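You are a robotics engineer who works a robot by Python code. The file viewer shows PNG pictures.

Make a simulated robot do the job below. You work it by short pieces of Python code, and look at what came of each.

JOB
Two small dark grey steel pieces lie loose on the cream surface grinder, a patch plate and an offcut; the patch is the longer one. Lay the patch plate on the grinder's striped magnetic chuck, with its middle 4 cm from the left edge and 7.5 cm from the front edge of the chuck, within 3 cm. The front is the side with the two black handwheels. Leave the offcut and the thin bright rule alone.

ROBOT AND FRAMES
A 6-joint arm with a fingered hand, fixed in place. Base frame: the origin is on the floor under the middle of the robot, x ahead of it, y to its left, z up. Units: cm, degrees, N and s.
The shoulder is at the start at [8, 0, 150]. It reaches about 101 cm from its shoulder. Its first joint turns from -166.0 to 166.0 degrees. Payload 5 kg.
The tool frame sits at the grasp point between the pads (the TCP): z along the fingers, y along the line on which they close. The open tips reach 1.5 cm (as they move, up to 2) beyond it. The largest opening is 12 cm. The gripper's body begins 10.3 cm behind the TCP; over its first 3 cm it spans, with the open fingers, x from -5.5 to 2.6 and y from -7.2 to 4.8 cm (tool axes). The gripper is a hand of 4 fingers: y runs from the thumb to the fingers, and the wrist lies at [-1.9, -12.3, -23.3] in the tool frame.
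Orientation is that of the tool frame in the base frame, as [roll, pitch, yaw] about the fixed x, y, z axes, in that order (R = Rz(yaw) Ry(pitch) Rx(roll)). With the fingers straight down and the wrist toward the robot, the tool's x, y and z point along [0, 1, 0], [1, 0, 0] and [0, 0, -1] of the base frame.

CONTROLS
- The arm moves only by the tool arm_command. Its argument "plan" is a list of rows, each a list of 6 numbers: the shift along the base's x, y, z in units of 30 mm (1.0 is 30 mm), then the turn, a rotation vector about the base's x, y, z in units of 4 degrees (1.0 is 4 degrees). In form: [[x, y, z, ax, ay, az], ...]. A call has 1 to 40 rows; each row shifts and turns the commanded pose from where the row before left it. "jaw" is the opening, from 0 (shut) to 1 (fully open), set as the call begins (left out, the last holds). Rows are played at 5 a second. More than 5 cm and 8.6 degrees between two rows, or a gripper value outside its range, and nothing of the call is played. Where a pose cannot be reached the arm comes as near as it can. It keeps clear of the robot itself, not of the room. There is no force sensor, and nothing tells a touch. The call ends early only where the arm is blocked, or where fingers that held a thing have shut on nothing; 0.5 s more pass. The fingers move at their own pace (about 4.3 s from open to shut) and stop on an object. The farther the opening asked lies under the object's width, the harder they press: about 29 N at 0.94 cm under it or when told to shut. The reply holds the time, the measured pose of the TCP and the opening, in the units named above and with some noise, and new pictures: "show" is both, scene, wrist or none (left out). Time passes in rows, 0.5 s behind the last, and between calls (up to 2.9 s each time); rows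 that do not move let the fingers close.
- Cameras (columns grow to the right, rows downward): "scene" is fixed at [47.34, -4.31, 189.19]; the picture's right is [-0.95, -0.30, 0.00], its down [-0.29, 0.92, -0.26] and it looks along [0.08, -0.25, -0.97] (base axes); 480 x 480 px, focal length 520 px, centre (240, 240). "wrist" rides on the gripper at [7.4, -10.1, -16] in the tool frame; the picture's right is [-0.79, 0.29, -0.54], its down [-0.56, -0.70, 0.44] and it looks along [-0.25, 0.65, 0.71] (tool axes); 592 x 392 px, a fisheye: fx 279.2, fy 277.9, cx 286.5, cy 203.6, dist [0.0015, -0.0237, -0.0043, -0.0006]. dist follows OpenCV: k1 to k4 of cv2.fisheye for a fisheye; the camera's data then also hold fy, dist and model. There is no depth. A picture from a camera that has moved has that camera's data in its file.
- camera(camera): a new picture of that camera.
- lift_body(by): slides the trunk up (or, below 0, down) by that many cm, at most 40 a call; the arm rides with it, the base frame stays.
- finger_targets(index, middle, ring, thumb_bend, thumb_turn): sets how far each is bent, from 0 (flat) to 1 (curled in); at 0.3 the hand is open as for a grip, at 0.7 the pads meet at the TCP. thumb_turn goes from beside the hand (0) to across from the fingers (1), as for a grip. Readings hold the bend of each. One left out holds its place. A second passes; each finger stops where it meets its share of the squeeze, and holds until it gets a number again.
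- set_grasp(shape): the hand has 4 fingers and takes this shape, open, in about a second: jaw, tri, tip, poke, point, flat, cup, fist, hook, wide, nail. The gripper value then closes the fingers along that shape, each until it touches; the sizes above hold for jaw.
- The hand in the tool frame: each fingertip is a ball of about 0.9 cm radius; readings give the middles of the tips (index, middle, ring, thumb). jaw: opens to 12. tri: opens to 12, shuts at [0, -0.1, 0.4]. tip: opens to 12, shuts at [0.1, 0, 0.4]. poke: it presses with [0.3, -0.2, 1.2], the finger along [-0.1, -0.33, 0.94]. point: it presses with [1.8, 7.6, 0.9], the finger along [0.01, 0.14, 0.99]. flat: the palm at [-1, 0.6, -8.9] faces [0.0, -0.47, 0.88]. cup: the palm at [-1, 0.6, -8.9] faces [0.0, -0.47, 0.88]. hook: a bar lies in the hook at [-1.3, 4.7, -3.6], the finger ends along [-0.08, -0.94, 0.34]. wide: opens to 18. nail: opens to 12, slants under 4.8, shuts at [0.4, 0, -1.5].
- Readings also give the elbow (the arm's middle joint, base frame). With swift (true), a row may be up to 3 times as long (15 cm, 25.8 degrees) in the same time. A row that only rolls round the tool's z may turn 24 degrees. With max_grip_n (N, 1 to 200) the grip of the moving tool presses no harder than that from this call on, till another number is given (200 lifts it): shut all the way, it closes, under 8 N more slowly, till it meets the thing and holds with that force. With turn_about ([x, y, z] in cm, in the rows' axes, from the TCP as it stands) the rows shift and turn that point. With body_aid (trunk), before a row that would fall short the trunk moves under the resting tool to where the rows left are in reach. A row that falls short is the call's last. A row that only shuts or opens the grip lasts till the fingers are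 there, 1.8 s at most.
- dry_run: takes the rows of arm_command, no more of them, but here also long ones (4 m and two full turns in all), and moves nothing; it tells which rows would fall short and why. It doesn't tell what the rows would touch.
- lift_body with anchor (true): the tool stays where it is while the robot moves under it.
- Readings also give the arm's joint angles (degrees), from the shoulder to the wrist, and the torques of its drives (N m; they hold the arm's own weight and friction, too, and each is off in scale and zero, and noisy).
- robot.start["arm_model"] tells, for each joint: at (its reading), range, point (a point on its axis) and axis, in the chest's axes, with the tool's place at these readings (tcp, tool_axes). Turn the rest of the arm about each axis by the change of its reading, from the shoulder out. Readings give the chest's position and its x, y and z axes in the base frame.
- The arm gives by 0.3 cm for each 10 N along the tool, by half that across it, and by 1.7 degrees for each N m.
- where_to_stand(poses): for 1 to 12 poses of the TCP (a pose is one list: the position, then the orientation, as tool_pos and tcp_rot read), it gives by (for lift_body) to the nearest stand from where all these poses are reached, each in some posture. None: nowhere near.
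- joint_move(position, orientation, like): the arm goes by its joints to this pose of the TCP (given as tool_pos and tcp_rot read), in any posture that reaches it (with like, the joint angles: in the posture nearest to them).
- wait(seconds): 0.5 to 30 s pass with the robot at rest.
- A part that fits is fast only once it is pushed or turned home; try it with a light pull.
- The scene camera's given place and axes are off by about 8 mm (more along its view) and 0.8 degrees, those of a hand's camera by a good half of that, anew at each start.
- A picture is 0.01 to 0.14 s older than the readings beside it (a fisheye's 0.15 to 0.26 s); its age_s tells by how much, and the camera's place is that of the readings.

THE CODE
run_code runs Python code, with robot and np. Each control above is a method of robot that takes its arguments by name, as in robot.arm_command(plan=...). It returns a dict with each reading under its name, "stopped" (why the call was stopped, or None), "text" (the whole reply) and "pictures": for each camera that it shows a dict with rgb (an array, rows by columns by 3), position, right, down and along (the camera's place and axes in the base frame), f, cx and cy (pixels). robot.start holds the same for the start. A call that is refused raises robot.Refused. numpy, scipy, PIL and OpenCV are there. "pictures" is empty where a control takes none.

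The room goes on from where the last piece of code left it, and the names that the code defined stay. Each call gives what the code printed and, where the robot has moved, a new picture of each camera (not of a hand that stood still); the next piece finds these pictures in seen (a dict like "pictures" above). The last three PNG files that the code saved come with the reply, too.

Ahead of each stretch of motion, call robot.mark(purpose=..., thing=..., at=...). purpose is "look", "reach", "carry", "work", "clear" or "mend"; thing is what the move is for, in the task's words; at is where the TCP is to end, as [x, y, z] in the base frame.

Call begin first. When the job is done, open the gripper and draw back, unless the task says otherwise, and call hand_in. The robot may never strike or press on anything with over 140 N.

Request:
begin()

```text
The code runs in /workdir/runs/start0.
time_s: 0.0
tool_pos: [64.72, -30.22, 130.17]
tcp_rot: [-180.0, 0.0, 89.9]
gripper_width: 11.94
shape: jaw
bend: [0.3, 0.3, 0.3, 0.3, 0.97]
fingertips: [[0.83, 6.78, 0.45], [-1.34, 6.93, 0.54], [-3.64, 6.87, 0.0], [-0.09, -6.89, 0.18]]
joint angles: [35.9, 49.8, 0.0, 98.2, 22.9, -114.8, -20.1]
joint torques: [0.62, 26.68, 0.24, 8.18, 0.39, 1.21, -0.13]
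elbow: [35.4, -19.98, 126.52]
trunk travel left (down, up): [-77.9, 6.1]
chest position: [-0.04, -0.08, 149.92]
chest axes: [[1.0, 0.0002, -0.0001], [-0.0002, 1.0, 0.0001], [0.0001, -0.0001, 1.0]]
at 0 s; pictures: scene, wrist
```

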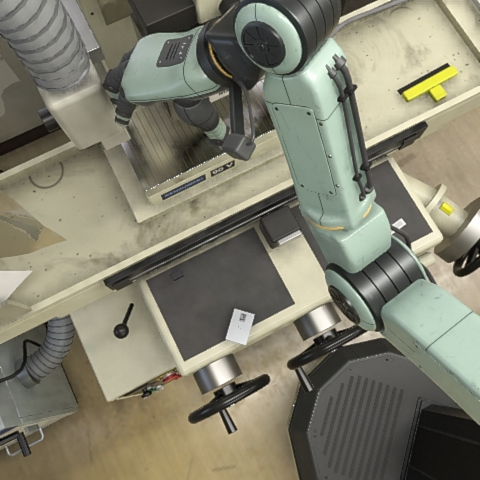

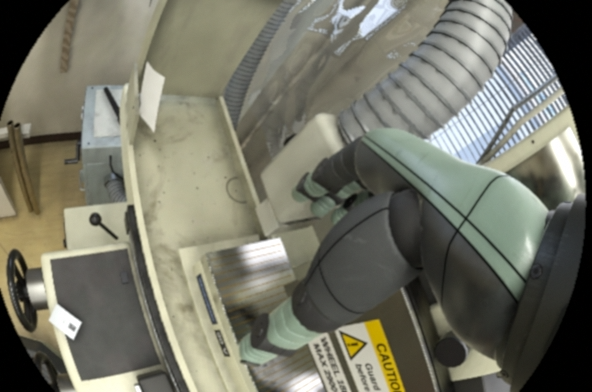

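```python
from PIL import Image
import cv2
print(robot.start.keys())
print(robot.start['arm_model'])
for k,p in robot.start['pictures'].items():
    print(k,{a:b for a,b in p.items() if a!='rgb'})
def up(p,name,box=None,s=3):
    im=Image.fromarray(p['rgb'] if isinstance(p,dict) else p)
    if box: im=im.crop(box)
    im=im.resize((int(im.width*s),int(im.height*s)),Image.BICUBIC); im.save(name)
S0=robot.start['pictures']['scene'];W0=robot.start['pictures']['wrist']
up(S0,'s.png',None,2.5);up(W0,'w.png',None,2.5)
```

```text
dict_keys(['stopped', 'text', 'time_s', 'tool_pos', 'tcp_rot', 'gripper_width', 'shape', 'bend', 'fingertips', 'joint angles', 'joint torques', 'elbow', 'trunk travel left (down, up)', 'chest position', 'chest axes', 'pictures', 'arm_model'])
{'at': [35.92, 49.82, 0.0, 98.16, 22.87, -114.76, -20.07], 'range': [[-164.0, 164.0], [-66.0, 124.0], [0.0, 0.0], [2.0, 147.0], [-164.0, 164.0], [-115.0, 115.0], [-172.0, 172.0]], 'point': [[7.98, 0.02, 10.51], [7.98, 0.02, 0.01], [15.54, -5.46, -7.87], [35.2, -19.7, -23.3], [42.52, -25.01, -16.13], [52.45, -32.19, 3.47], [56.66, -32.2, -2.12]], 'axis': [[0.0001, -0.0001, -1.0], [-0.5867, -0.8098, 0.0], [0.0, 0.0, 0.0], [-0.5867, -0.8098, 0.0], [0.4293, -0.311, 0.8479], [-0.2738, -0.9395, -0.206], [0.6017, -0.0002, -0.7987]], 'slides': [False, False, False, False, False, False, False], 'tcp': [64.74, -30.26, -19.83], 'tool_axes': [[-0.0004, 1.0, -0.0005], [1.0, 0.0004, -0.0001], [-0.0001, -0.0005, -1.0]]}
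scene {'position': array([ 47.34,  -4.31, 189.19]), 'right': array([-0.9545, -0.2982,  0.    ]), 'down': array([-0.2878,  0.9213, -0.2615]), 'along': array([ 0.078 , -0.2496, -0.9652]), 'f': 519.7, 'cx': 240.0, 'cy': 240.0, 'age_s': 0.115}
wrist {'position': array([ 54.64, -22.97, 146.19]), 'right': array([ 0.2893, -0.7886,  0.5425]), 'down': array([-0.6994, -0.5611, -0.4426]), 'along': array([ 0.6535, -0.2514, -0.7139]), 'f': 279.2, 'cx': 286.5, 'cy': 203.6, 'fy': 277.9, 'dist': array([ 0.0015, -0.0237, -0.0043, -0.0006]), 'model': 'fisheye', 'age_s': 0.252}
at 0 s; pictures: s.png, w.png
```

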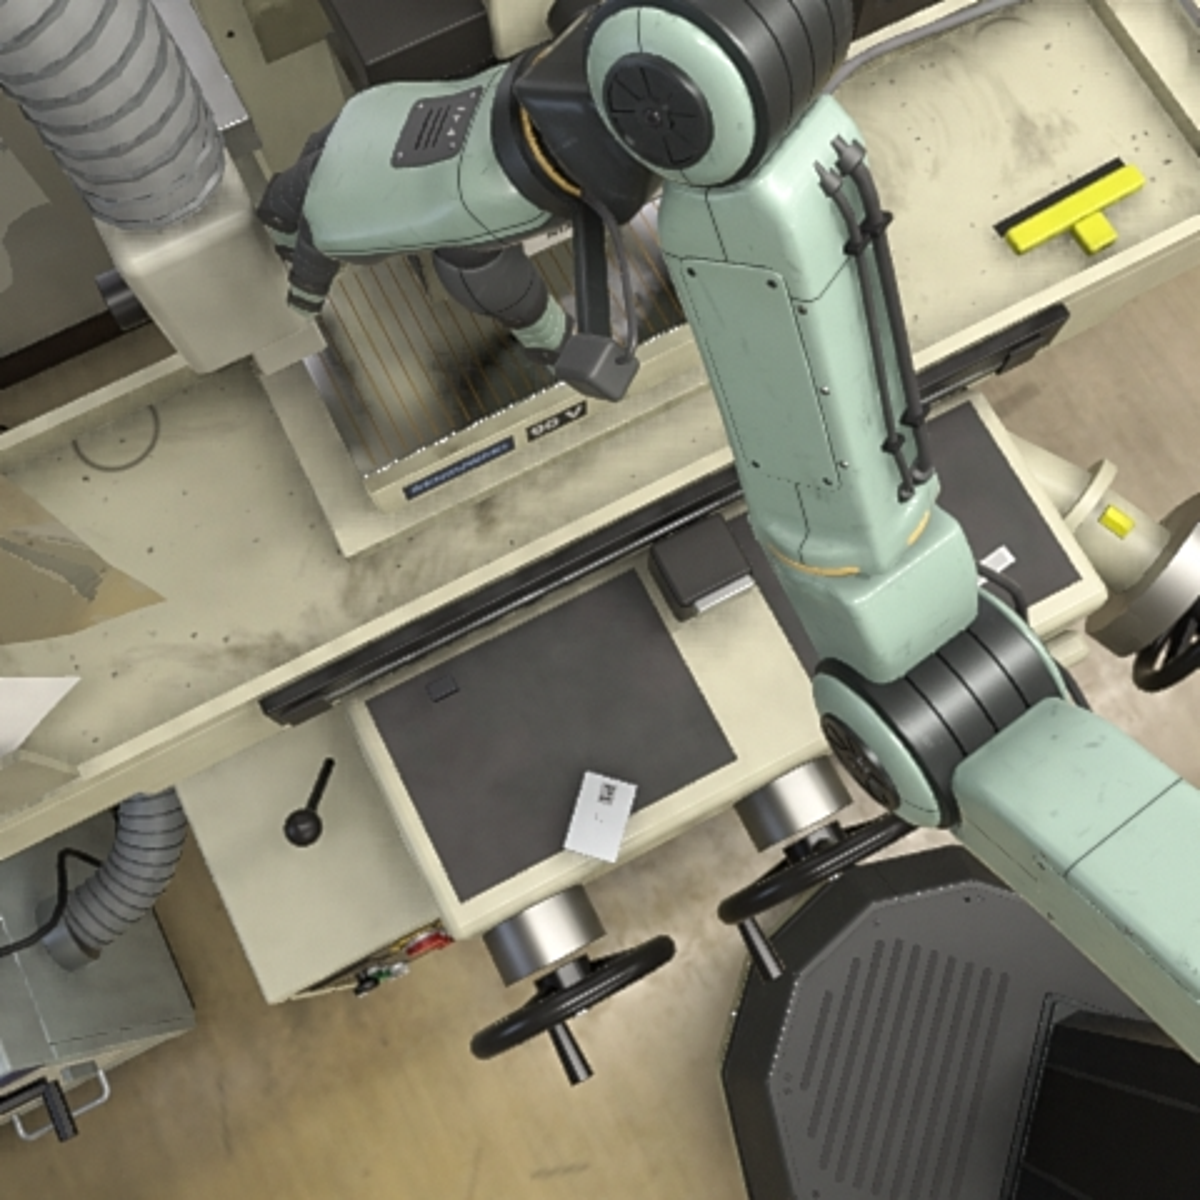

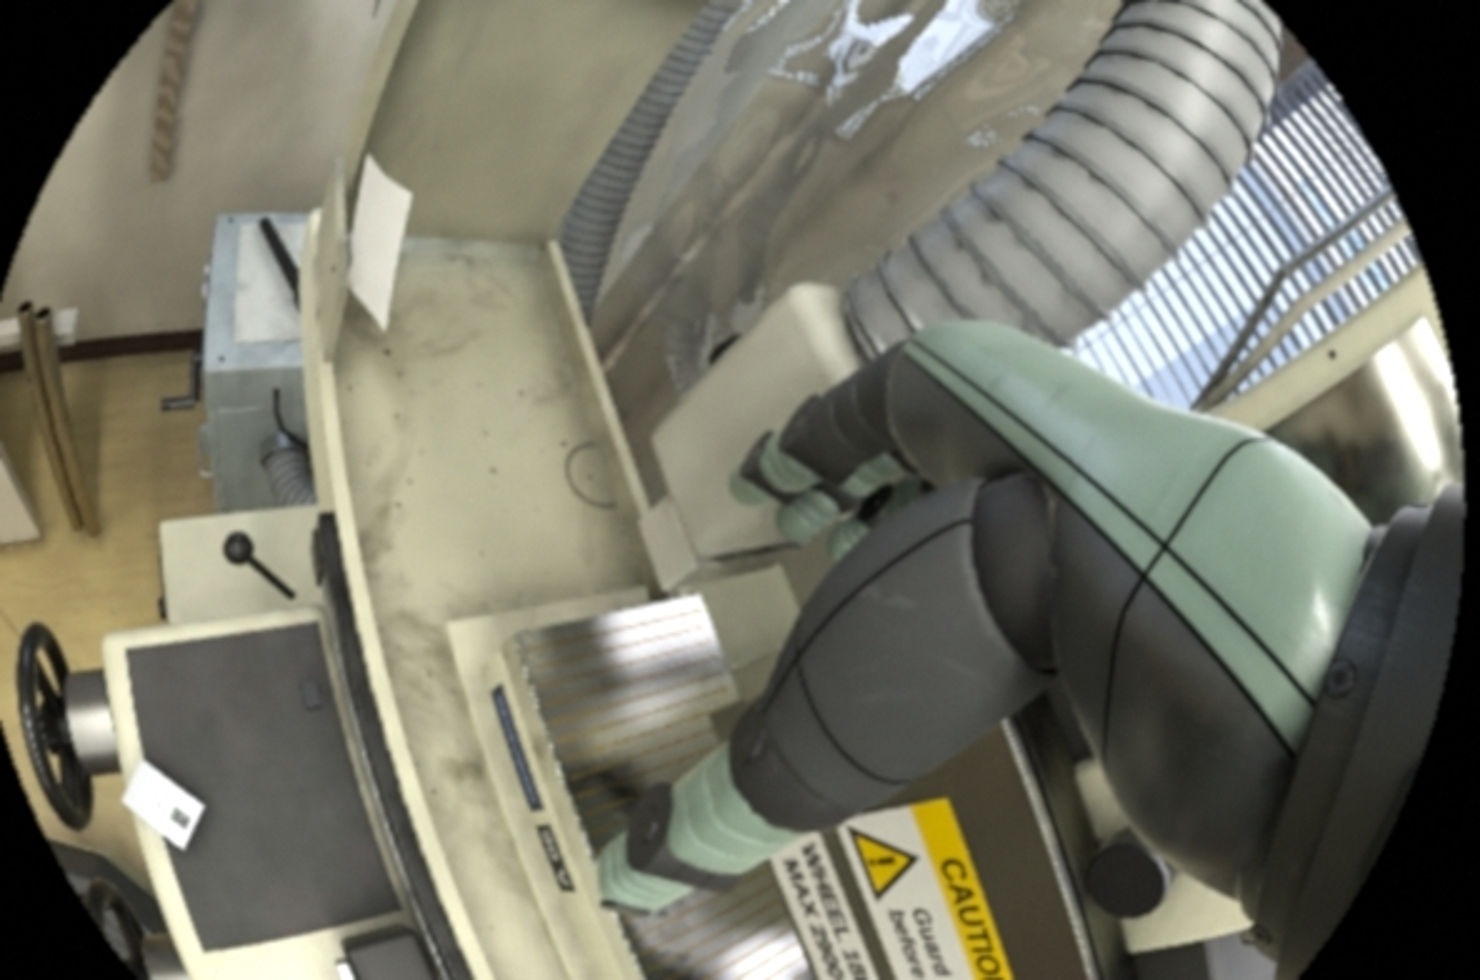

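```python
def avg(cam,n=6):
    ps=[robot.camera(camera=cam)['pictures'][cam] for i in range(n)]
    p=dict(ps[-1]); p['rgb']=np.mean([q['rgb'].astype(float) for q in ps],0).round().astype(np.uint8)
    for k in ['position','right','down','along']: p[k]=np.mean([q[k] for q in ps],0)
    return p
S0=avg('scene');W0=avg('wrist')
up(S0,'a.png',(130,210,300,380),6);up(S0,'b.png',(290,130,460,300),6);up(W0,'c.png',(30,220,200,392),6)
```

```text
at 0 s; pictures: a.png, b.png, c.png
```

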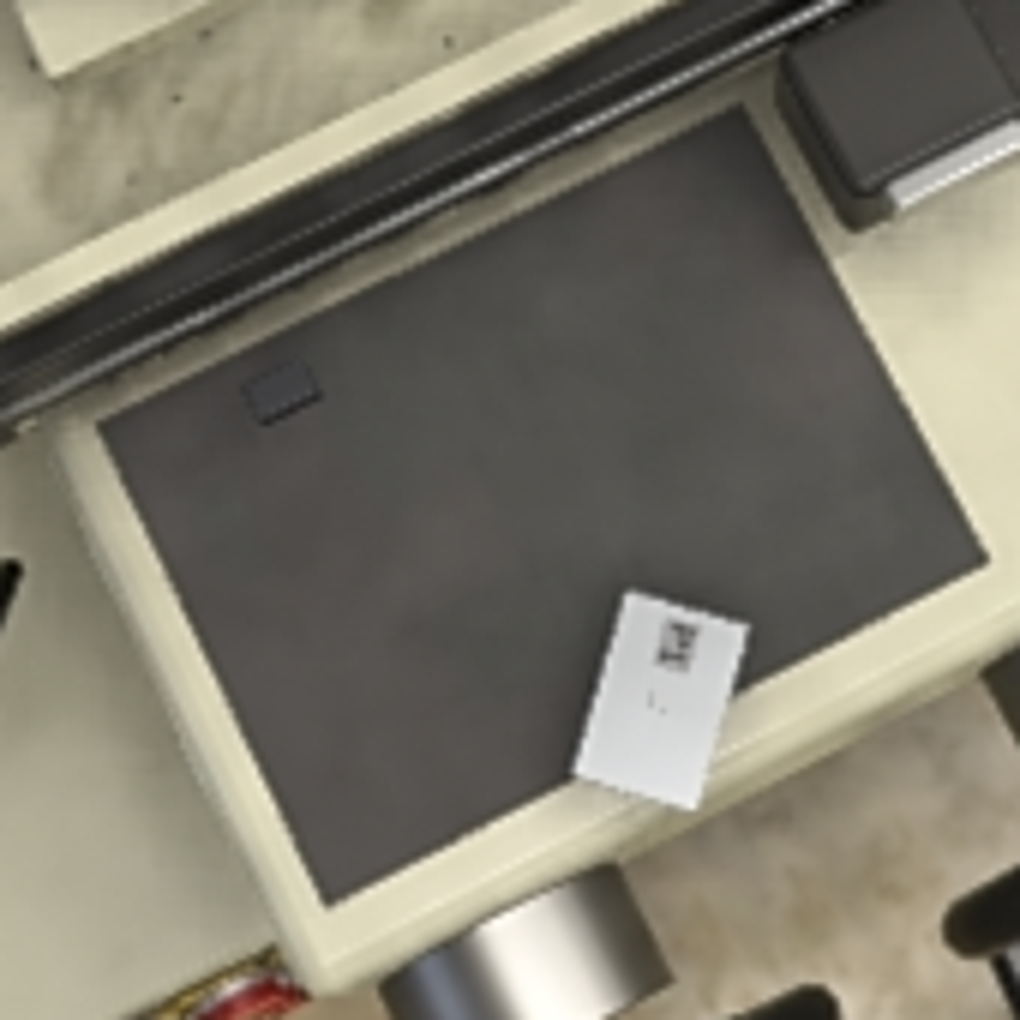

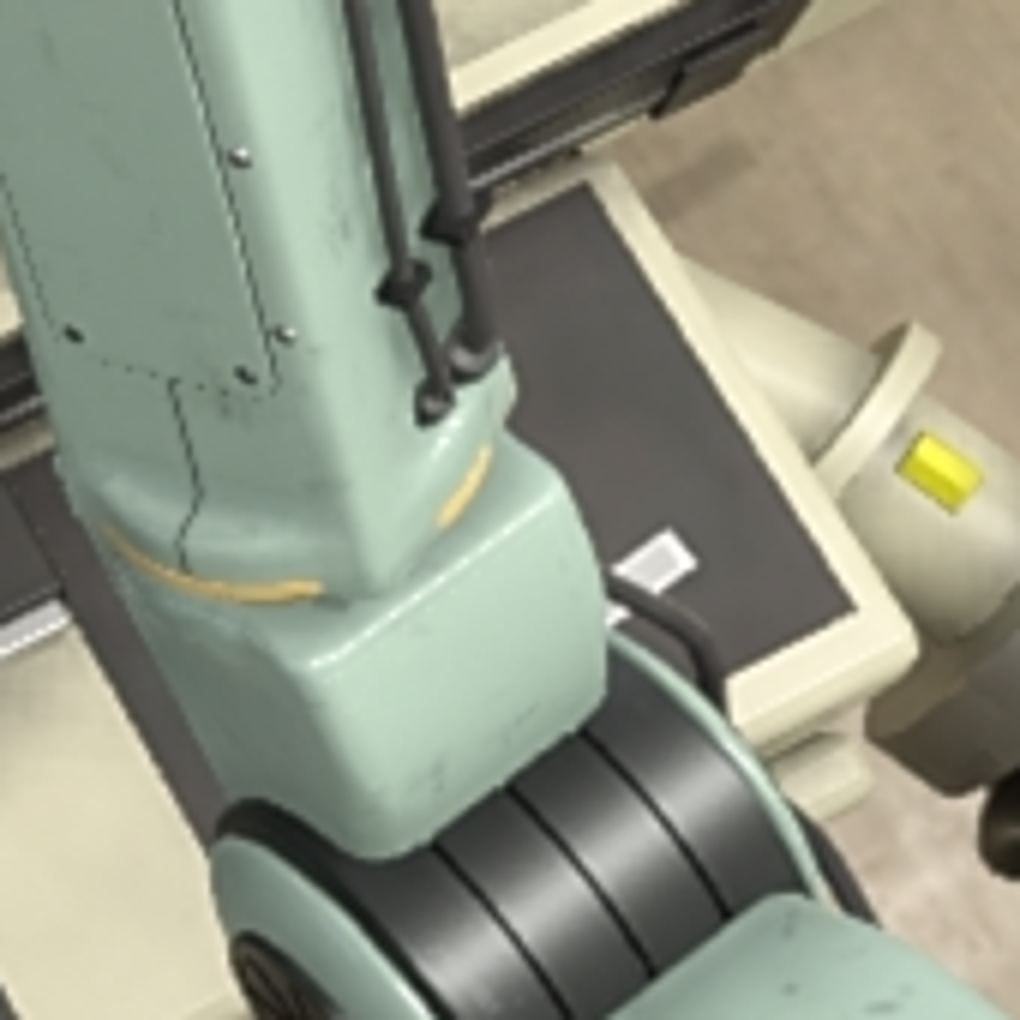

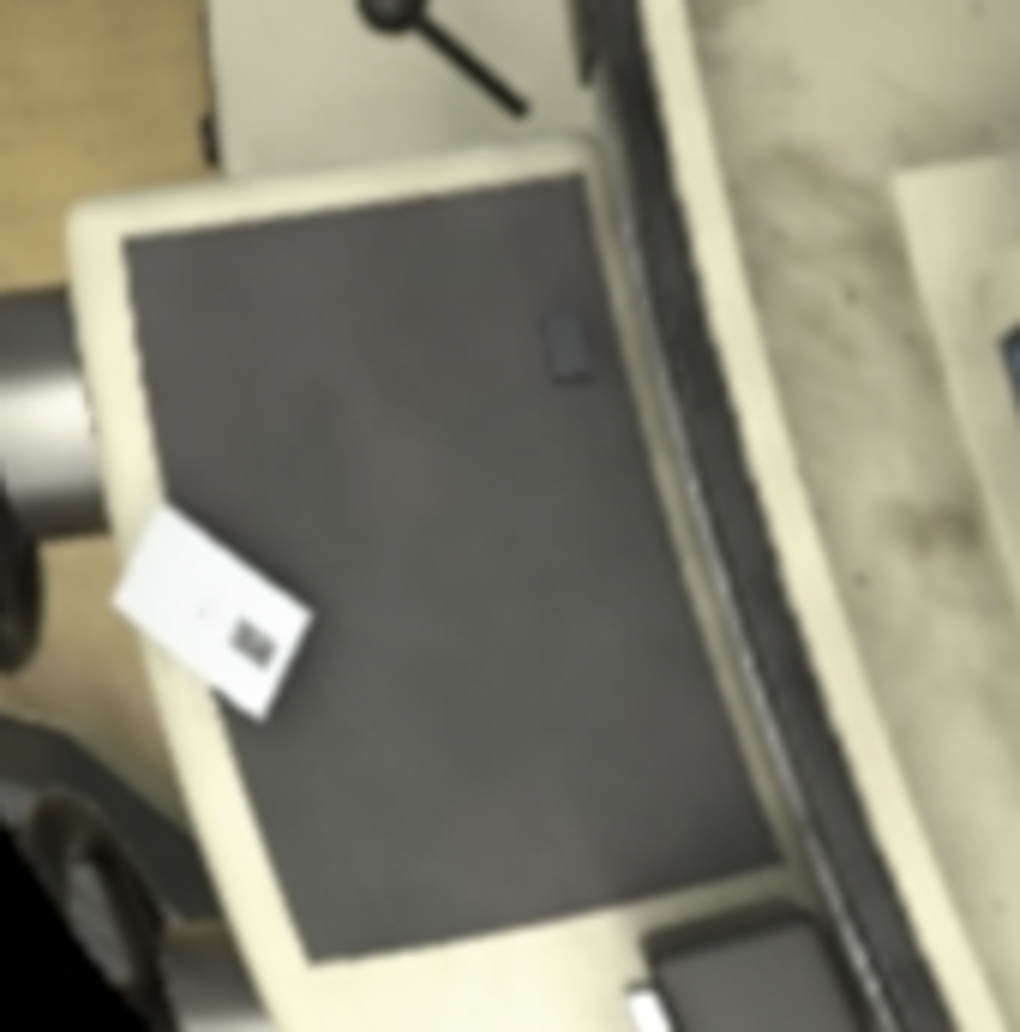

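```python
def ray(p,u,v):
    if p.get('model')=='fisheye':
        K=np.array([[p['f'],0,p['cx']],[0,p['fy'],p['cy']],[0,0,1.]])
        xd=(u-p['cx'])/p['f'];yd=(v-p['cy'])/p['fy'];td=np.hypot(xd,yd);t=td;k=p['dist']
        for i in range(30): t=td/(1+k[0]*t**2+k[1]*t**4+k[2]*t**6+k[3]*t**8)
        d=np.array([np.sin(t)*xd/td,np.sin(t)*yd/td,np.cos(t)])
    else:
        d=np.array([(u-p['cx'])/p['f'],(v-p['cy'])/p['f'],1.])
    d=d[0]*p['right']+d[1]*p['down']+d[2]*p['along']
    return np.array(p['position']),d/np.linalg.norm(d)
def proj(p,X):
    X=np.asarray(X,float)-p['position']
    x=X@p['right'];y=X@p['down'];z=X@p['along']
    if p.get('model')=='fisheye':
        r=np.hypot(x,y);t=np.arctan2(r,z);k=p['dist'];td=t*(1+k[0]*t**2+k[1]*t**4+k[2]*t**6+k[3]*t**8)
        return np.stack([p['cx']+p['f']*td*x/r,p['cy']+p['fy']*td*y/r],-1)
    return np.stack([p['cx']+p['f']*x/z,p['cy']+p['f']*y/z],-1)
def onz(p,u,v,z):
    o,d=ray(p,u,v);return o+d*(z-o[2])/d[2]
def tri(*obs):
    A=np.zeros((3,3));b=np.zeros(3);R=[]
    for p,u,v in obs:
        o,d=ray(p,u,v);M=np.eye(3)-np.outer(d,d);A+=M;b+=M@o;R.append((o,M))
    X=np.linalg.solve(A,b);return X.round(2),[round(np.linalg.norm(M@(X-o)),2) for o,M in R]
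def c(box,s,u,v): return box[0]+u/s-0.5,box[1]+v/s-0.5
np.set_printoptions(precision=2,suppress=True)
ba=(130,210);bc=(30,220)
for n,a,w in [('mat BL',(97,424),(584,176)),('mat FL',(329,909),(121,239)),('mat FR',(991,558),(309,967)),('mat BR',(742,101),(787,864)),('piece',(281,390),(567,345)),('card1',(628,590),(314,614)),('card2',(750,625),(263,722)),('card3',(695,809),(112,600)),('card4',(573,774),(164,503)),('base',(50,78),(893,180))]:
    print(n,tri((S0,*c(ba,6,*a)),(W0,*c(bc,6,*w))))
up(S0,'a.png',(90,70,290,240),6);up(W0,'c.png',(170,210,370,392),6)
```

```text
mat BL (array([ 69.04, -16.05,  96.3 ]), [np.float64(0.12), np.float64(0.12)])
mat FL (array([58.17, -4.57, 94.46]), [np.float64(0.38), np.float64(0.38)])
mat FR (array([ 42.39, -20.25,  93.55]), [np.float64(0.64), np.float64(0.64)])
mat BR (array([ 53.82, -31.06,  97.05]), [np.float64(0.65), np.float64(0.65)])
piece (array([ 63.99, -18.5 ,  97.58]), [np.float64(0.25), np.float64(0.25)])
card1 (array([ 52.65, -15.98,  95.39]), [np.float64(0.53), np.float64(0.53)])
card2 (array([ 48.81, -16.07,  94.95]), [np.float64(0.52), np.float64(0.52)])
card3 (array([ 48.79, -10.39,  95.07]), [np.float64(0.52), np.float64(0.52)])
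card4 (array([ 52.5 , -10.36,  95.01]), [np.float64(0.44), np.float64(0.44)])
base (array([ 71.79, -24.04, 104.03]), [np.float64(0.07), np.float64(0.07)])
at 0 s; pictures: a.png, c.png
```

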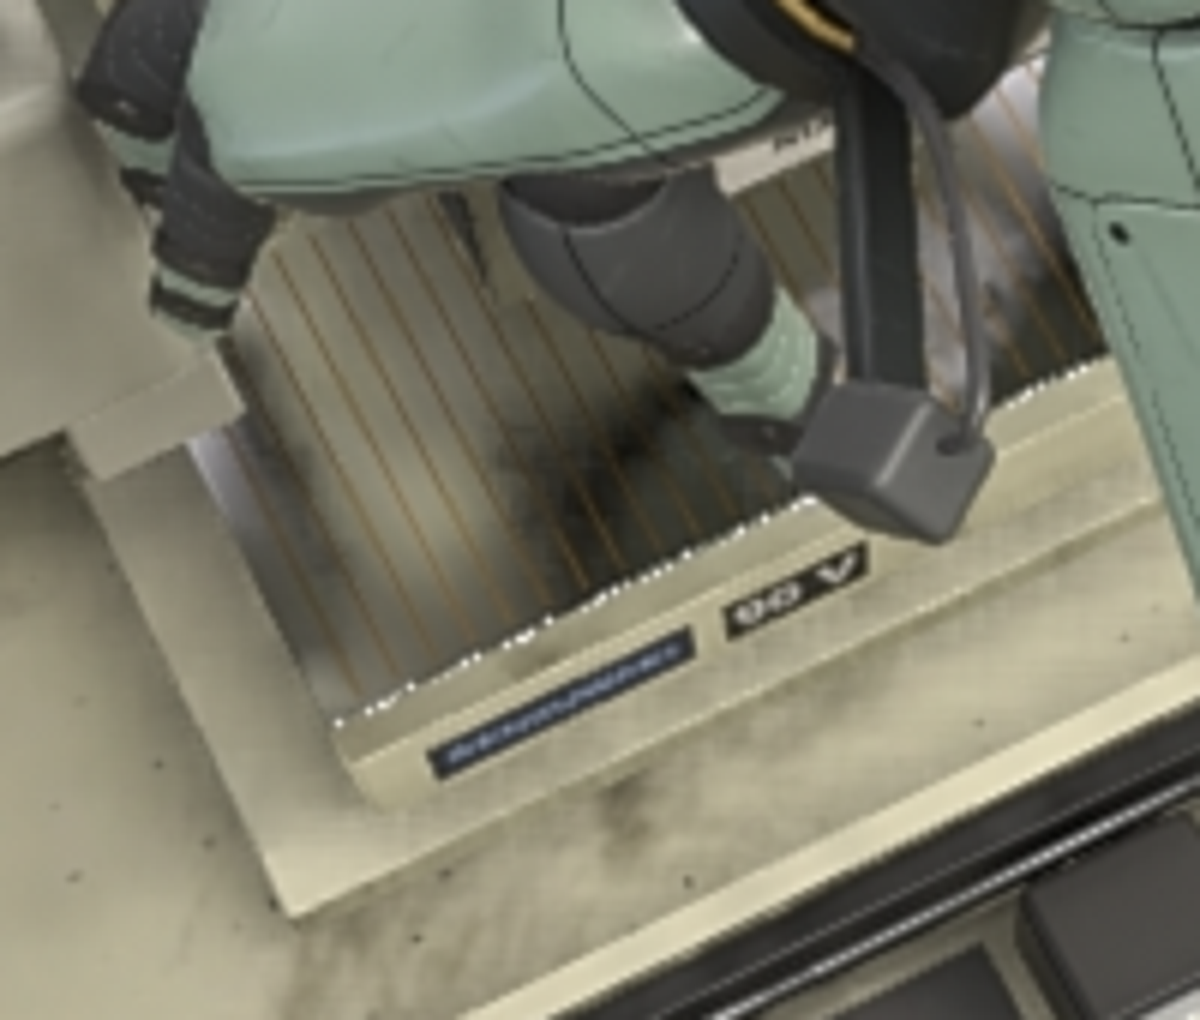

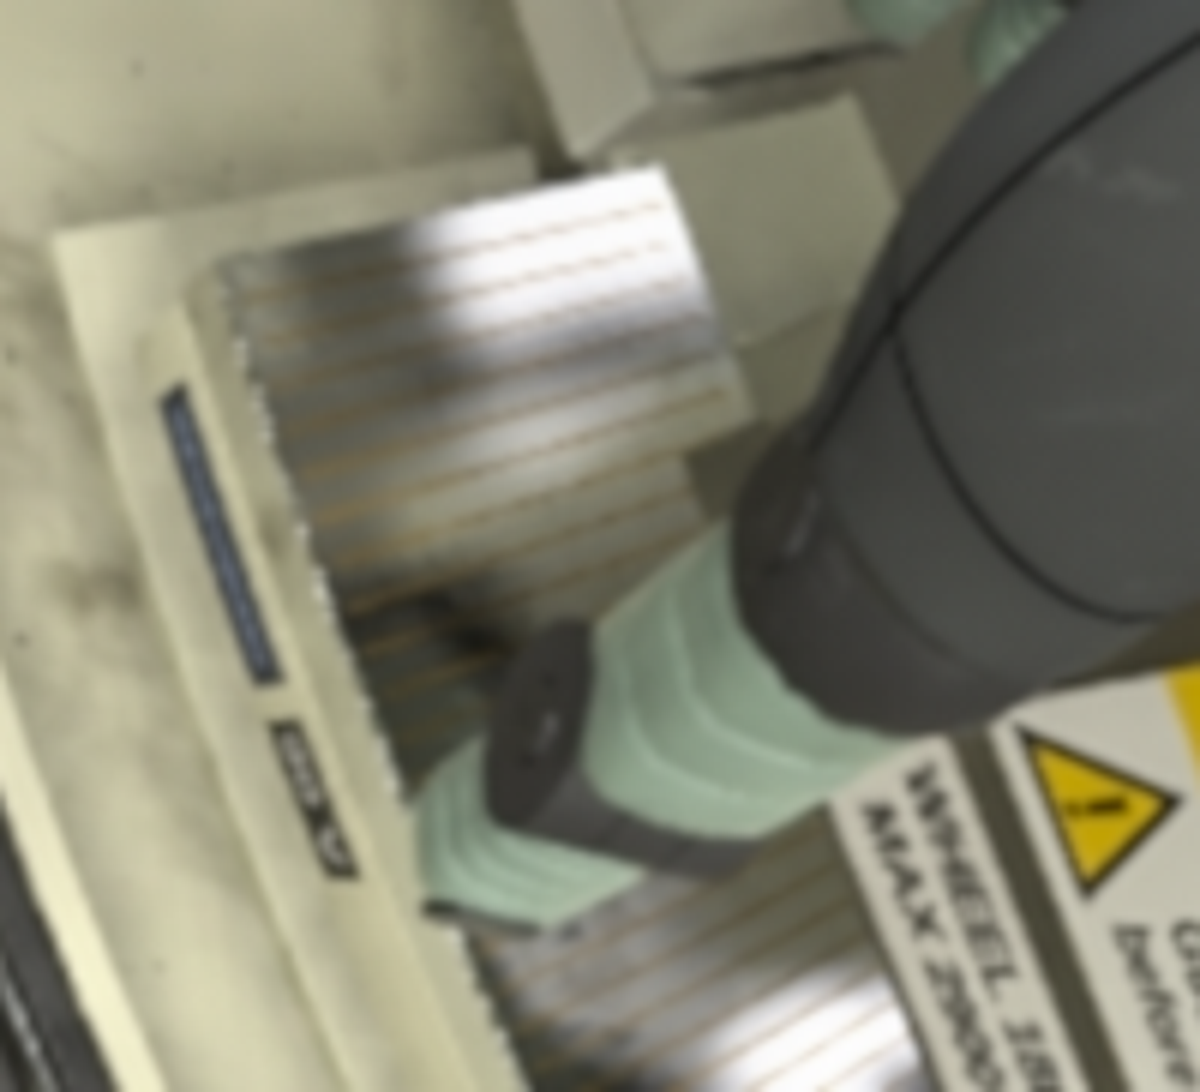

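```python
ba=(90,70);bc=(170,210)
for n,a,w in [('chuck FL',(333,725),(222,262)),('lab1',(427,755),(186,385)),('lab2',(440,782),(158,402)),('lab3',(692,625),(282,680)),('lab4',(696,657),(254,688)),('90a',(722,610),(301,716)),('90b',(866,541),(358,876)),('hood',(243,411),(655,97)),('hood2',(104,481),(580,158))]:
    print(n,tri((S0,*c(ba,6,*a)),(W0,*c(bc,6,*w))))
from scipy.spatial.transform import Rotation as Rot
from scipy.optimize import least_squares
AM=robot.start['arm_model']
def fk(q,chest=np.array([0,0,150.])):
    R=np.eye(3);t=np.zeros(3);pts=[]
    for i in range(7):
        p=np.array(AM['point'][i]);a=np.array(AM['axis'][i])
        pts.append(R@p+t+chest)
        if np.linalg.norm(a)>0:
            Ri=Rot.from_rotvec(a/np.linalg.norm(a)*np.radians(q[i]-AM['at'][i])).as_matrix()
            t=R@(p-Ri@p)+t;R=R@Ri
    return R@np.array(AM['tcp'])+t+chest,R@np.array(AM['tool_axes']).T,np.array(pts)
def ik(P,Rm,q0,chest=np.array([0,0,150.])):
    idx=[0,1,3,4,5,6]
    def f(x):
        q=np.zeros(7);q[idx]=x;p,R,_=fk(q,chest)
        return np.r_[p-P,30*Rot.from_matrix(R@Rm.T).as_rotvec()]
    s=least_squares(f,np.array(q0)[idx]);q=np.zeros(7);q[idx]=s.x;return q,s.cost
def Rd(yaw): return Rot.from_euler('xyz',[180,0,yaw],degrees=True).as_matrix()
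q0=robot.start['joint angles']
print(fk(q0))
g=np.clip((S0['rgb']/255.)**0.6*255,0,255).astype(np.uint8)
up(g,'a.png',(0,0,240,240),5);up(g,'b.png',(240,0,480,240),5)
```

```text
chuck FL (array([ 70.02, -27.25, 112.74]), [np.float64(0.11), np.float64(0.11)])
lab1 (array([ 68.35, -28.28, 109.28]), [np.float64(0.06), np.float64(0.06)])
lab2 (array([ 68.11, -28.08, 107.86]), [np.float64(0.06), np.float64(0.06)])
lab3 (array([ 61.02, -30.73, 118.29]), [np.float64(0.04), np.float64(0.04)])
lab4 (array([ 61.38, -31.27, 114.72]), [np.float64(0.09), np.float64(0.09)])
90a (array([ 60.33, -30.98, 119.26]), [np.float64(0.1), np.float64(0.1)])
90b (array([ 56.29, -28.85, 130.62]), [np.float64(0.48), np.float64(0.48)])
hood (array([ 71.14, -30.46, 124.69]), [np.float64(0.21), np.float64(0.21)])
hood2 (array([ 80.41, -34.47, 108.08]), [np.float64(0.73), np.float64(0.73)])
(array([ 64.73, -30.22, 130.16]), array([[-0.,  1., -0.],
       [ 1.,  0., -0.],
       [-0., -0., -1.]]), array([[  7.98,   0.02, 160.51],
       [  7.98,   0.02, 150.01],
       [ 15.54,  -5.46, 142.13],
       [ 35.2 , -19.69, 126.69],
       [ 42.52, -24.99, 133.86],
       [ 52.45, -32.16, 153.47],
       [ 56.66, -32.17, 147.87]]))
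at 0 s; pictures: a.png, b.png
```

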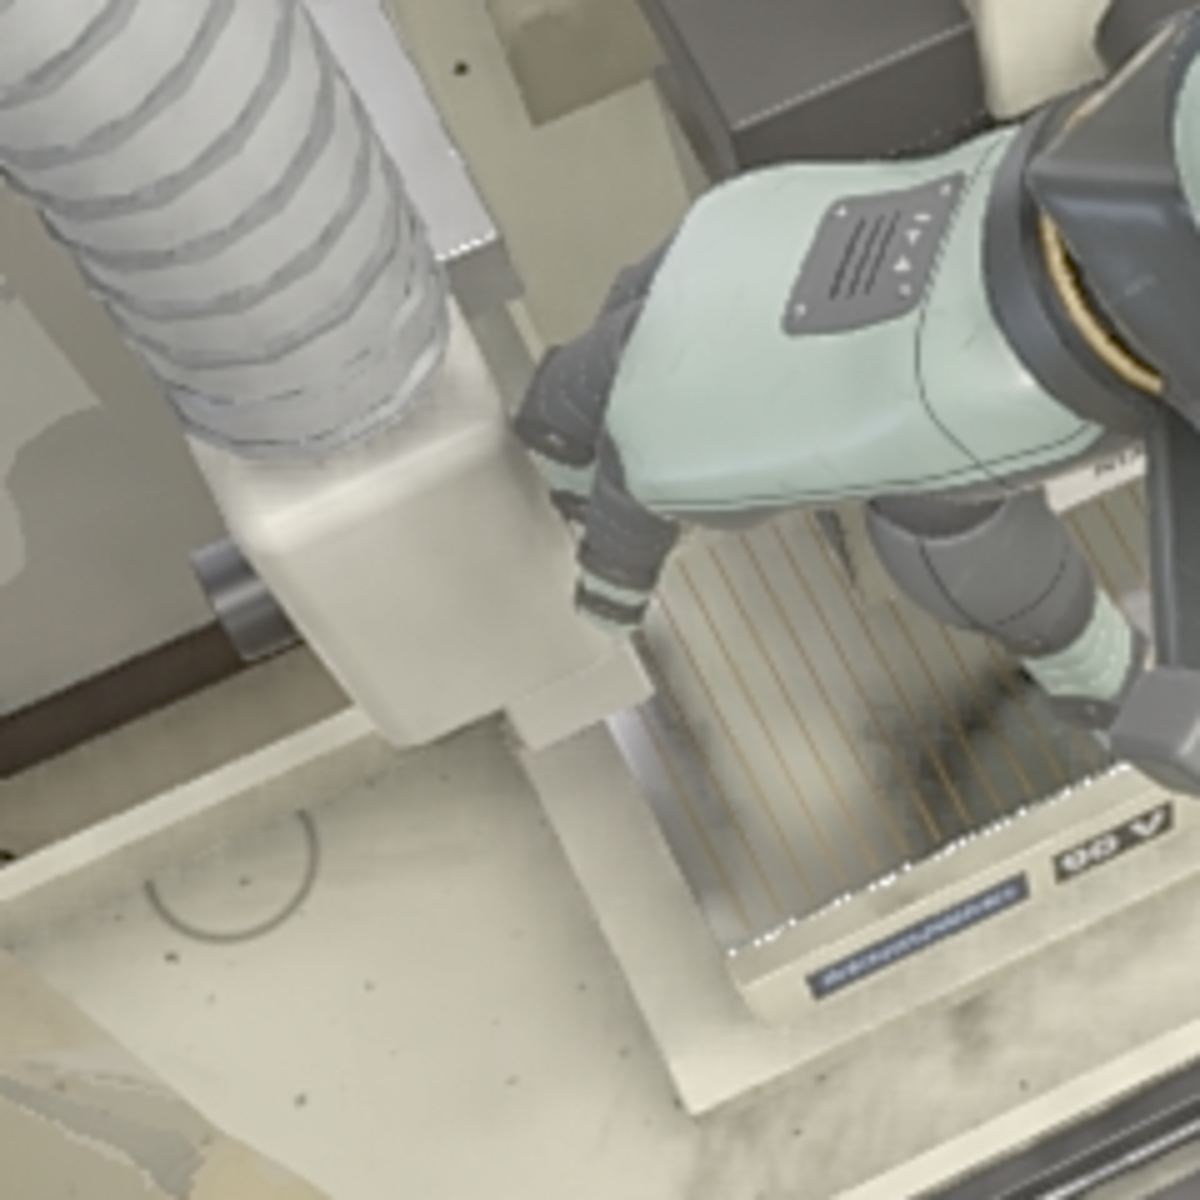

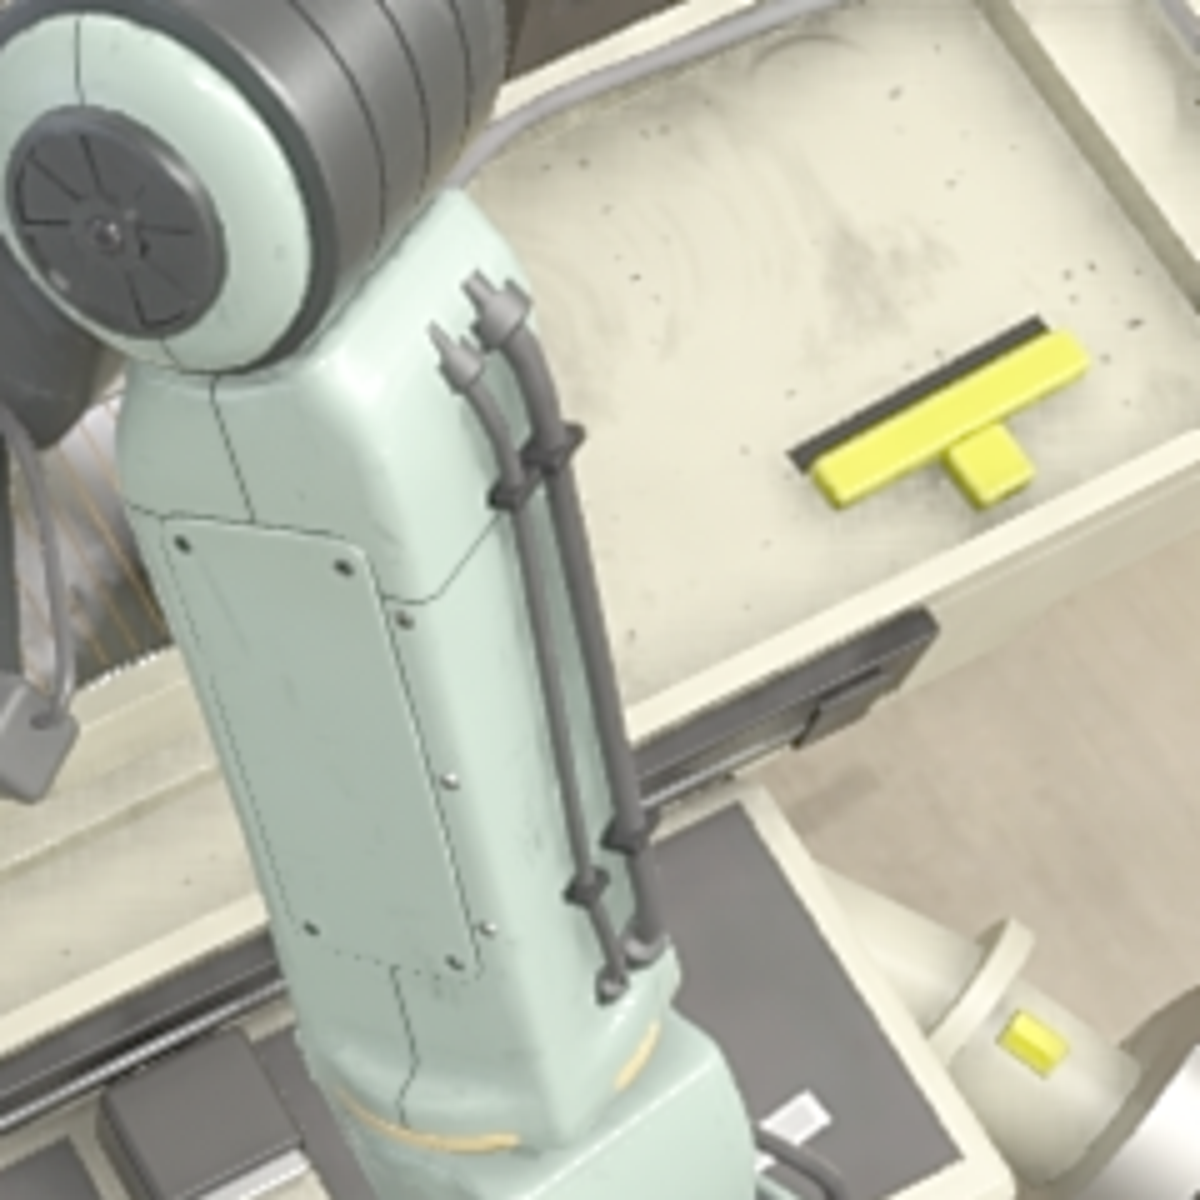

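```python
cur={'P':np.array(robot.start['tool_pos'],float),'R':Rd(90)}
def rows_to(pts,R1=None,step=3.0,astep=6.0,P0=None,R0=None,smooth=True,nmin=2):
    P0=cur['P'] if P0 is None else np.array(P0,float);R0=cur['R'] if R0 is None else R0
    R1=R0 if R1 is None else R1
    W=np.vstack([P0,np.atleast_2d(np.array(pts,float))])
    if len(W)>2 and smooth:
        for _ in range(3):
            N=[W[0]]
            for a,b in zip(W[:-1],W[1:]): N+=[0.75*a+0.25*b,0.25*a+0.75*b]
            W=np.array(N+[W[-1]])
    L=np.r_[0,np.cumsum(np.linalg.norm(np.diff(W,axis=0),axis=1))]
    rv=Rot.from_matrix(R1@R0.T).as_rotvec(degrees=True)
    n=int(max(nmin,np.ceil(1.5*max(L[-1]/step,np.linalg.norm(rv)/astep))))
    t=np.linspace(0,1,n+1);s=3*t**2-2*t**3
    Q=np.stack([np.interp(s*L[-1],L,W[:,i]) for i in range(3)],1)
    return np.c_[np.diff(Q,axis=0)/3,np.outer(np.diff(s),rv)/4].tolist(),W[-1],R1
def go(pts,R1=None,step=3.0,astep=6.0,nmin=2,**kw):
    rows,P,R=rows_to(pts,R1,step,astep,nmin=nmin)
    r=robot.arm_command(plan=rows,**kw);cur['P']=P;cur['R']=R
    print(r['text']);return r
def overlay(P,Rm,name):
    q,cst=ik(np.array(P,float),Rm,q0);p,R,pts=fk(q);print(q,cst,pts[3],pts[5])
    im=S0['rgb'].copy();m=im.copy()
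    for a,b,r in [(pts[1],pts[3],6),(pts[3],pts[5],6),(pts[5],p+R@[-1,0,-11],5),(p+R@[-1,0,-11],p,4)]:
        for t in np.linspace(0,1,20):
            X=a+(b-a)*t;u=proj(S0,X);d=(X-S0['position'])@S0['along']
            cv2.circle(m,(int(u[0]),int(u[1])),int(r*520/d),(255,0,0),-1)
    up((0.65*im+0.35*m).astype(np.uint8),name,None,1.5)
overlay([55,-16,122],Rd(45),'a.png');overlay([58,-15,120],Rd(45),'b.png')
print(robot.dry_run(plan=rows_to([58,-15,120],Rd(45))[0])['text'])
```

```text
[  13.24   26.41    0.    131.48  -22.23 -123.19   13.69] 1.9248415361262115e-20 [ 28.99  -4.93 115.26] [ 44.93  -8.67 145.29]
[  10.9    25.97    0.    126.04  -22.49 -118.12   17.36] 2.5479984839997156e-20 [ 28.91  -4.01 115.1 ] [ 47.93  -7.67 143.29]
would fall short: row 4, 6, 10 (row 4: joint 5 at its end (1 is at the shoulder); short by 1.1 cm and 2.0 degrees; the last pose is in reach with the trunk moved by 5.0 cm; with body_aid the robot looks for a place from which the rows are in reach)
fingertips at the last pose, as now bent (base frame): [[63.4, -19.3, 119.5], [61.9, -20.9, 119.4], [60.4, -22.5, 119.9], [53.2, -10.2, 119.7]]
at 0 s; pictures: scene, wrist, a.png, b.png
```

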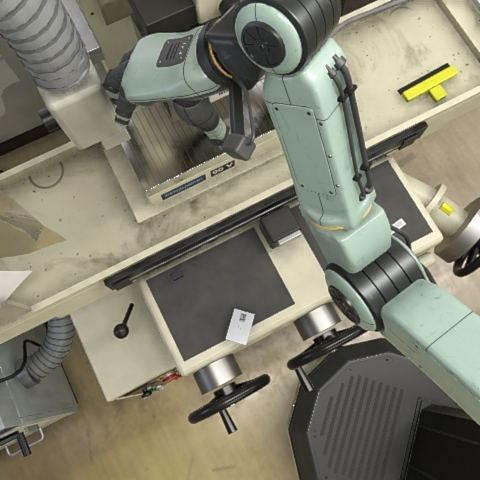

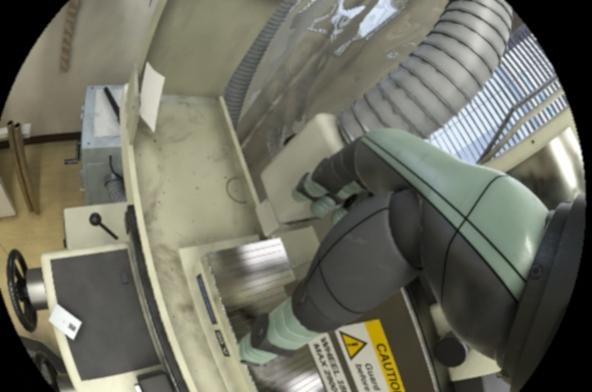

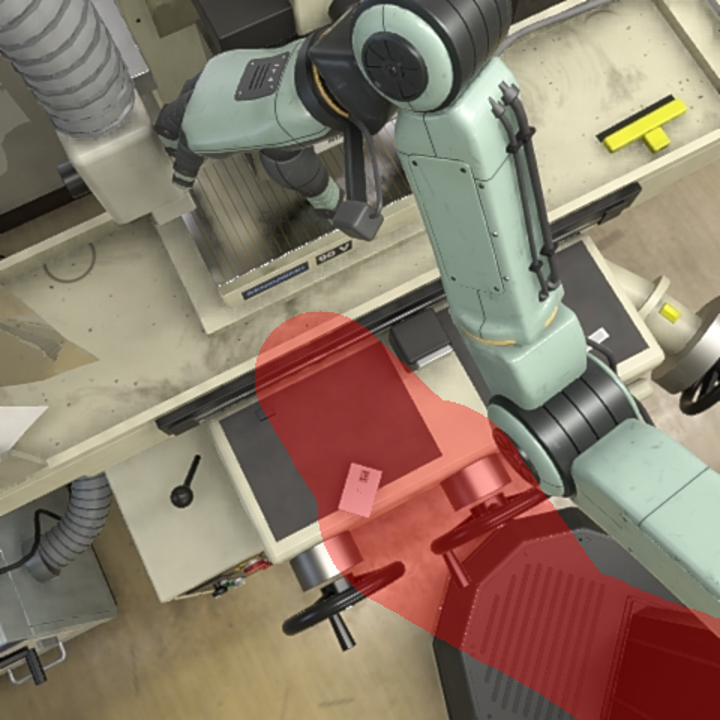

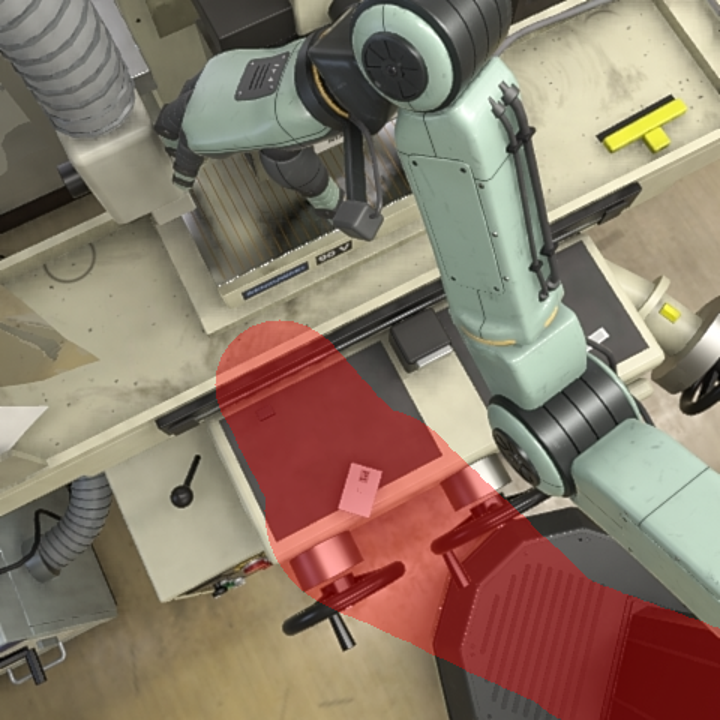

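```python
def simrows(rows,P=None,R=None,q=None,chest=np.array([0,0,150.])):
    P=cur['P'].copy() if P is None else np.array(P,float);R=cur['R'] if R is None else R;q=q0 if q is None else q;Q=[]
    for r in rows:
        P=P+3*np.array(r[:3]);R=Rot.from_rotvec(4*np.array(r[3:]),degrees=True).as_matrix()@R
        q,cs=ik(P,R,q,chest);Q.append(q)
    return np.array(Q)
for P,y in [([60,-14,118],45),([58,-15,116],45),([59,-14,117],55),([60,-15,117],45),([59,-14,116],45)]:
    rows=rows_to(P,Rd(y))[0];print(P,y,simrows(rows)[:,5]);print(robot.dry_run(plan=rows)['text'])
```

```text
[60, -14, 118] 45 [-114.84 -114.93 -115.02 -115.06 -115.   -114.81 -114.54 -114.27 -114.09
 -114.03 -114.05 -114.07]
every row is in reach
fingertips at the last pose, as now bent (base frame): [[65.4, -18.3, 117.6], [63.9, -19.9, 117.5], [62.4, -21.5, 118.0], [55.2, -9.2, 117.8]]
[58, -15, 116] 45 [-114.84 -114.92 -114.97 -114.92 -114.7  -114.29 -113.73 -113.15 -112.68
 -112.37 -112.23 -112.2 ]
every row is in reach
fingertips at the last pose, as now bent (base frame): [[63.4, -19.3, 115.6], [61.9, -20.9, 115.5], [60.4, -22.5, 116.0], [53.2, -10.2, 115.8]]
[59, -14, 117] 55 [-114.86 -114.99 -115.09 -115.05 -114.78 -114.27 -113.59 -112.88 -112.28
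 -111.9  -111.77]
every row is in reach
fingertips at the last pose, as now bent (base frame): [[65.1, -17.3, 116.6], [63.9, -19.2, 116.5], [62.6, -21.0, 117.0], [53.4, -10.1, 116.8]]
[60, -15, 117] 45 [-114.81 -114.82 -114.78 -114.64 -114.36 -113.93 -113.41 -112.91 -112.53
 -112.32 -112.24 -112.23]
every row is in reach
fingertips at the last pose, as now bent (base frame): [[65.4, -19.3, 116.5], [63.9, -20.9, 116.4], [62.4, -22.5, 116.9], [55.2, -10.2, 116.7]]
[59, -14, 116] 45 [-114.83 -114.87 -114.88 -114.77 -114.48 -114.01 -113.41 -112.81 -112.34
 -112.06 -111.95 -111.93]
every row is in reach
fingertips at the last pose, as now bent (base frame): [[64.4, -18.3, 115.6], [62.9, -19.9, 115.5], [61.4, -21.5, 116.0], [54.2, -9.2, 115.8]]
at 0 s; pictures: scene, wrist
```

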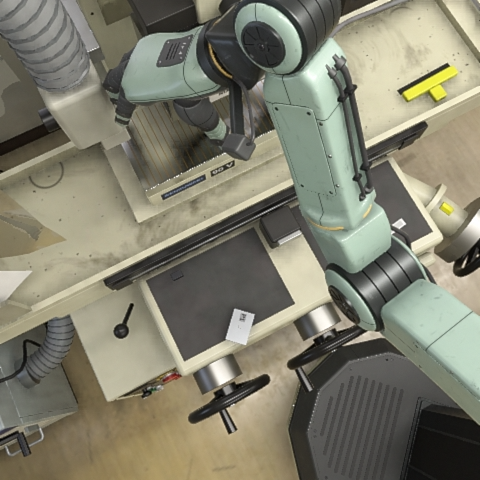

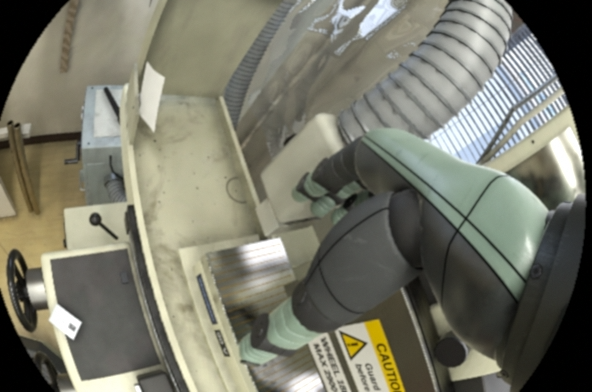

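```python
robot.mark(purpose="look",thing="patch plate and offcut",at=[59,-14.5,117])
r=robot.set_grasp(shape='nail');print(r['text'])
r=go([59,-14.5,117],Rd(45),jaw=0.3)
S1=avg('scene');W1=avg('wrist')
up(S1,'s.png',None,2.5);up(W1,'w.png',None,2.5)
```

```text
time_s: 0.9
tool_pos: [64.69, -30.24, 130.19]
tcp_rot: [-180.0, 0.0, 89.9]
gripper_width: 11.59
shape: nail
bend: [0.32, 0.9, 0.94, 0.3, 0.97]
fingertips: [[0.09, 6.43, 0.54], [-1.24, -0.38, -5.05], [-3.36, -0.78, -6.31], [-0.01, -7.04, 0.22]]
joint angles: [35.9, 49.8, 0.0, 98.2, 22.9, -114.8, -20.1]
joint torques: [0.14, 26.66, -0.56, 8.33, 0.47, 1.17, -0.05]
elbow: [35.4, -19.98, 126.52]
trunk travel left (down, up): [-77.9, 6.1]
chest position: [-0.06, -0.08, 149.92]
chest axes: [[1.0, -0.0001, 0.0], [0.0001, 1.0, 0.0001], [0.0, -0.0001, 1.0]]
time_s: 3.7
tool_pos: [59.09, -14.53, 117.01]
tcp_rot: [-179.9, 0.0, 44.9]
gripper_width: 3.59
shape: nail
bend: [0.7, 0.93, 0.95, 0.48, 1.0]
fingertips: [[0.34, 2.65, -1.44], [-1.15, -0.37, -5.52], [-3.25, -0.86, -6.58], [0.26, -2.79, -1.6]]
joint angles: [10.0, 23.2, 0.0, 123.3, -22.0, -113.2, 20.2]
joint torques: [0.36, 18.58, -0.46, 8.52, -0.48, 1.1, -0.14]
elbow: [27.38, -3.32, 114.28]
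joints allow a turn about the tool's z of: [10.0, -70.0]
trunk travel left (down, up): [-77.9, 6.1]
chest position: [-0.06, -0.06, 149.92]
chest axes: [[1.0, 0.0, 0.0], [0.0, 1.0, 0.0], [0.0, 0.0, 1.0]]
at 4 s; pictures: scene, wrist, s.png, w.png
```

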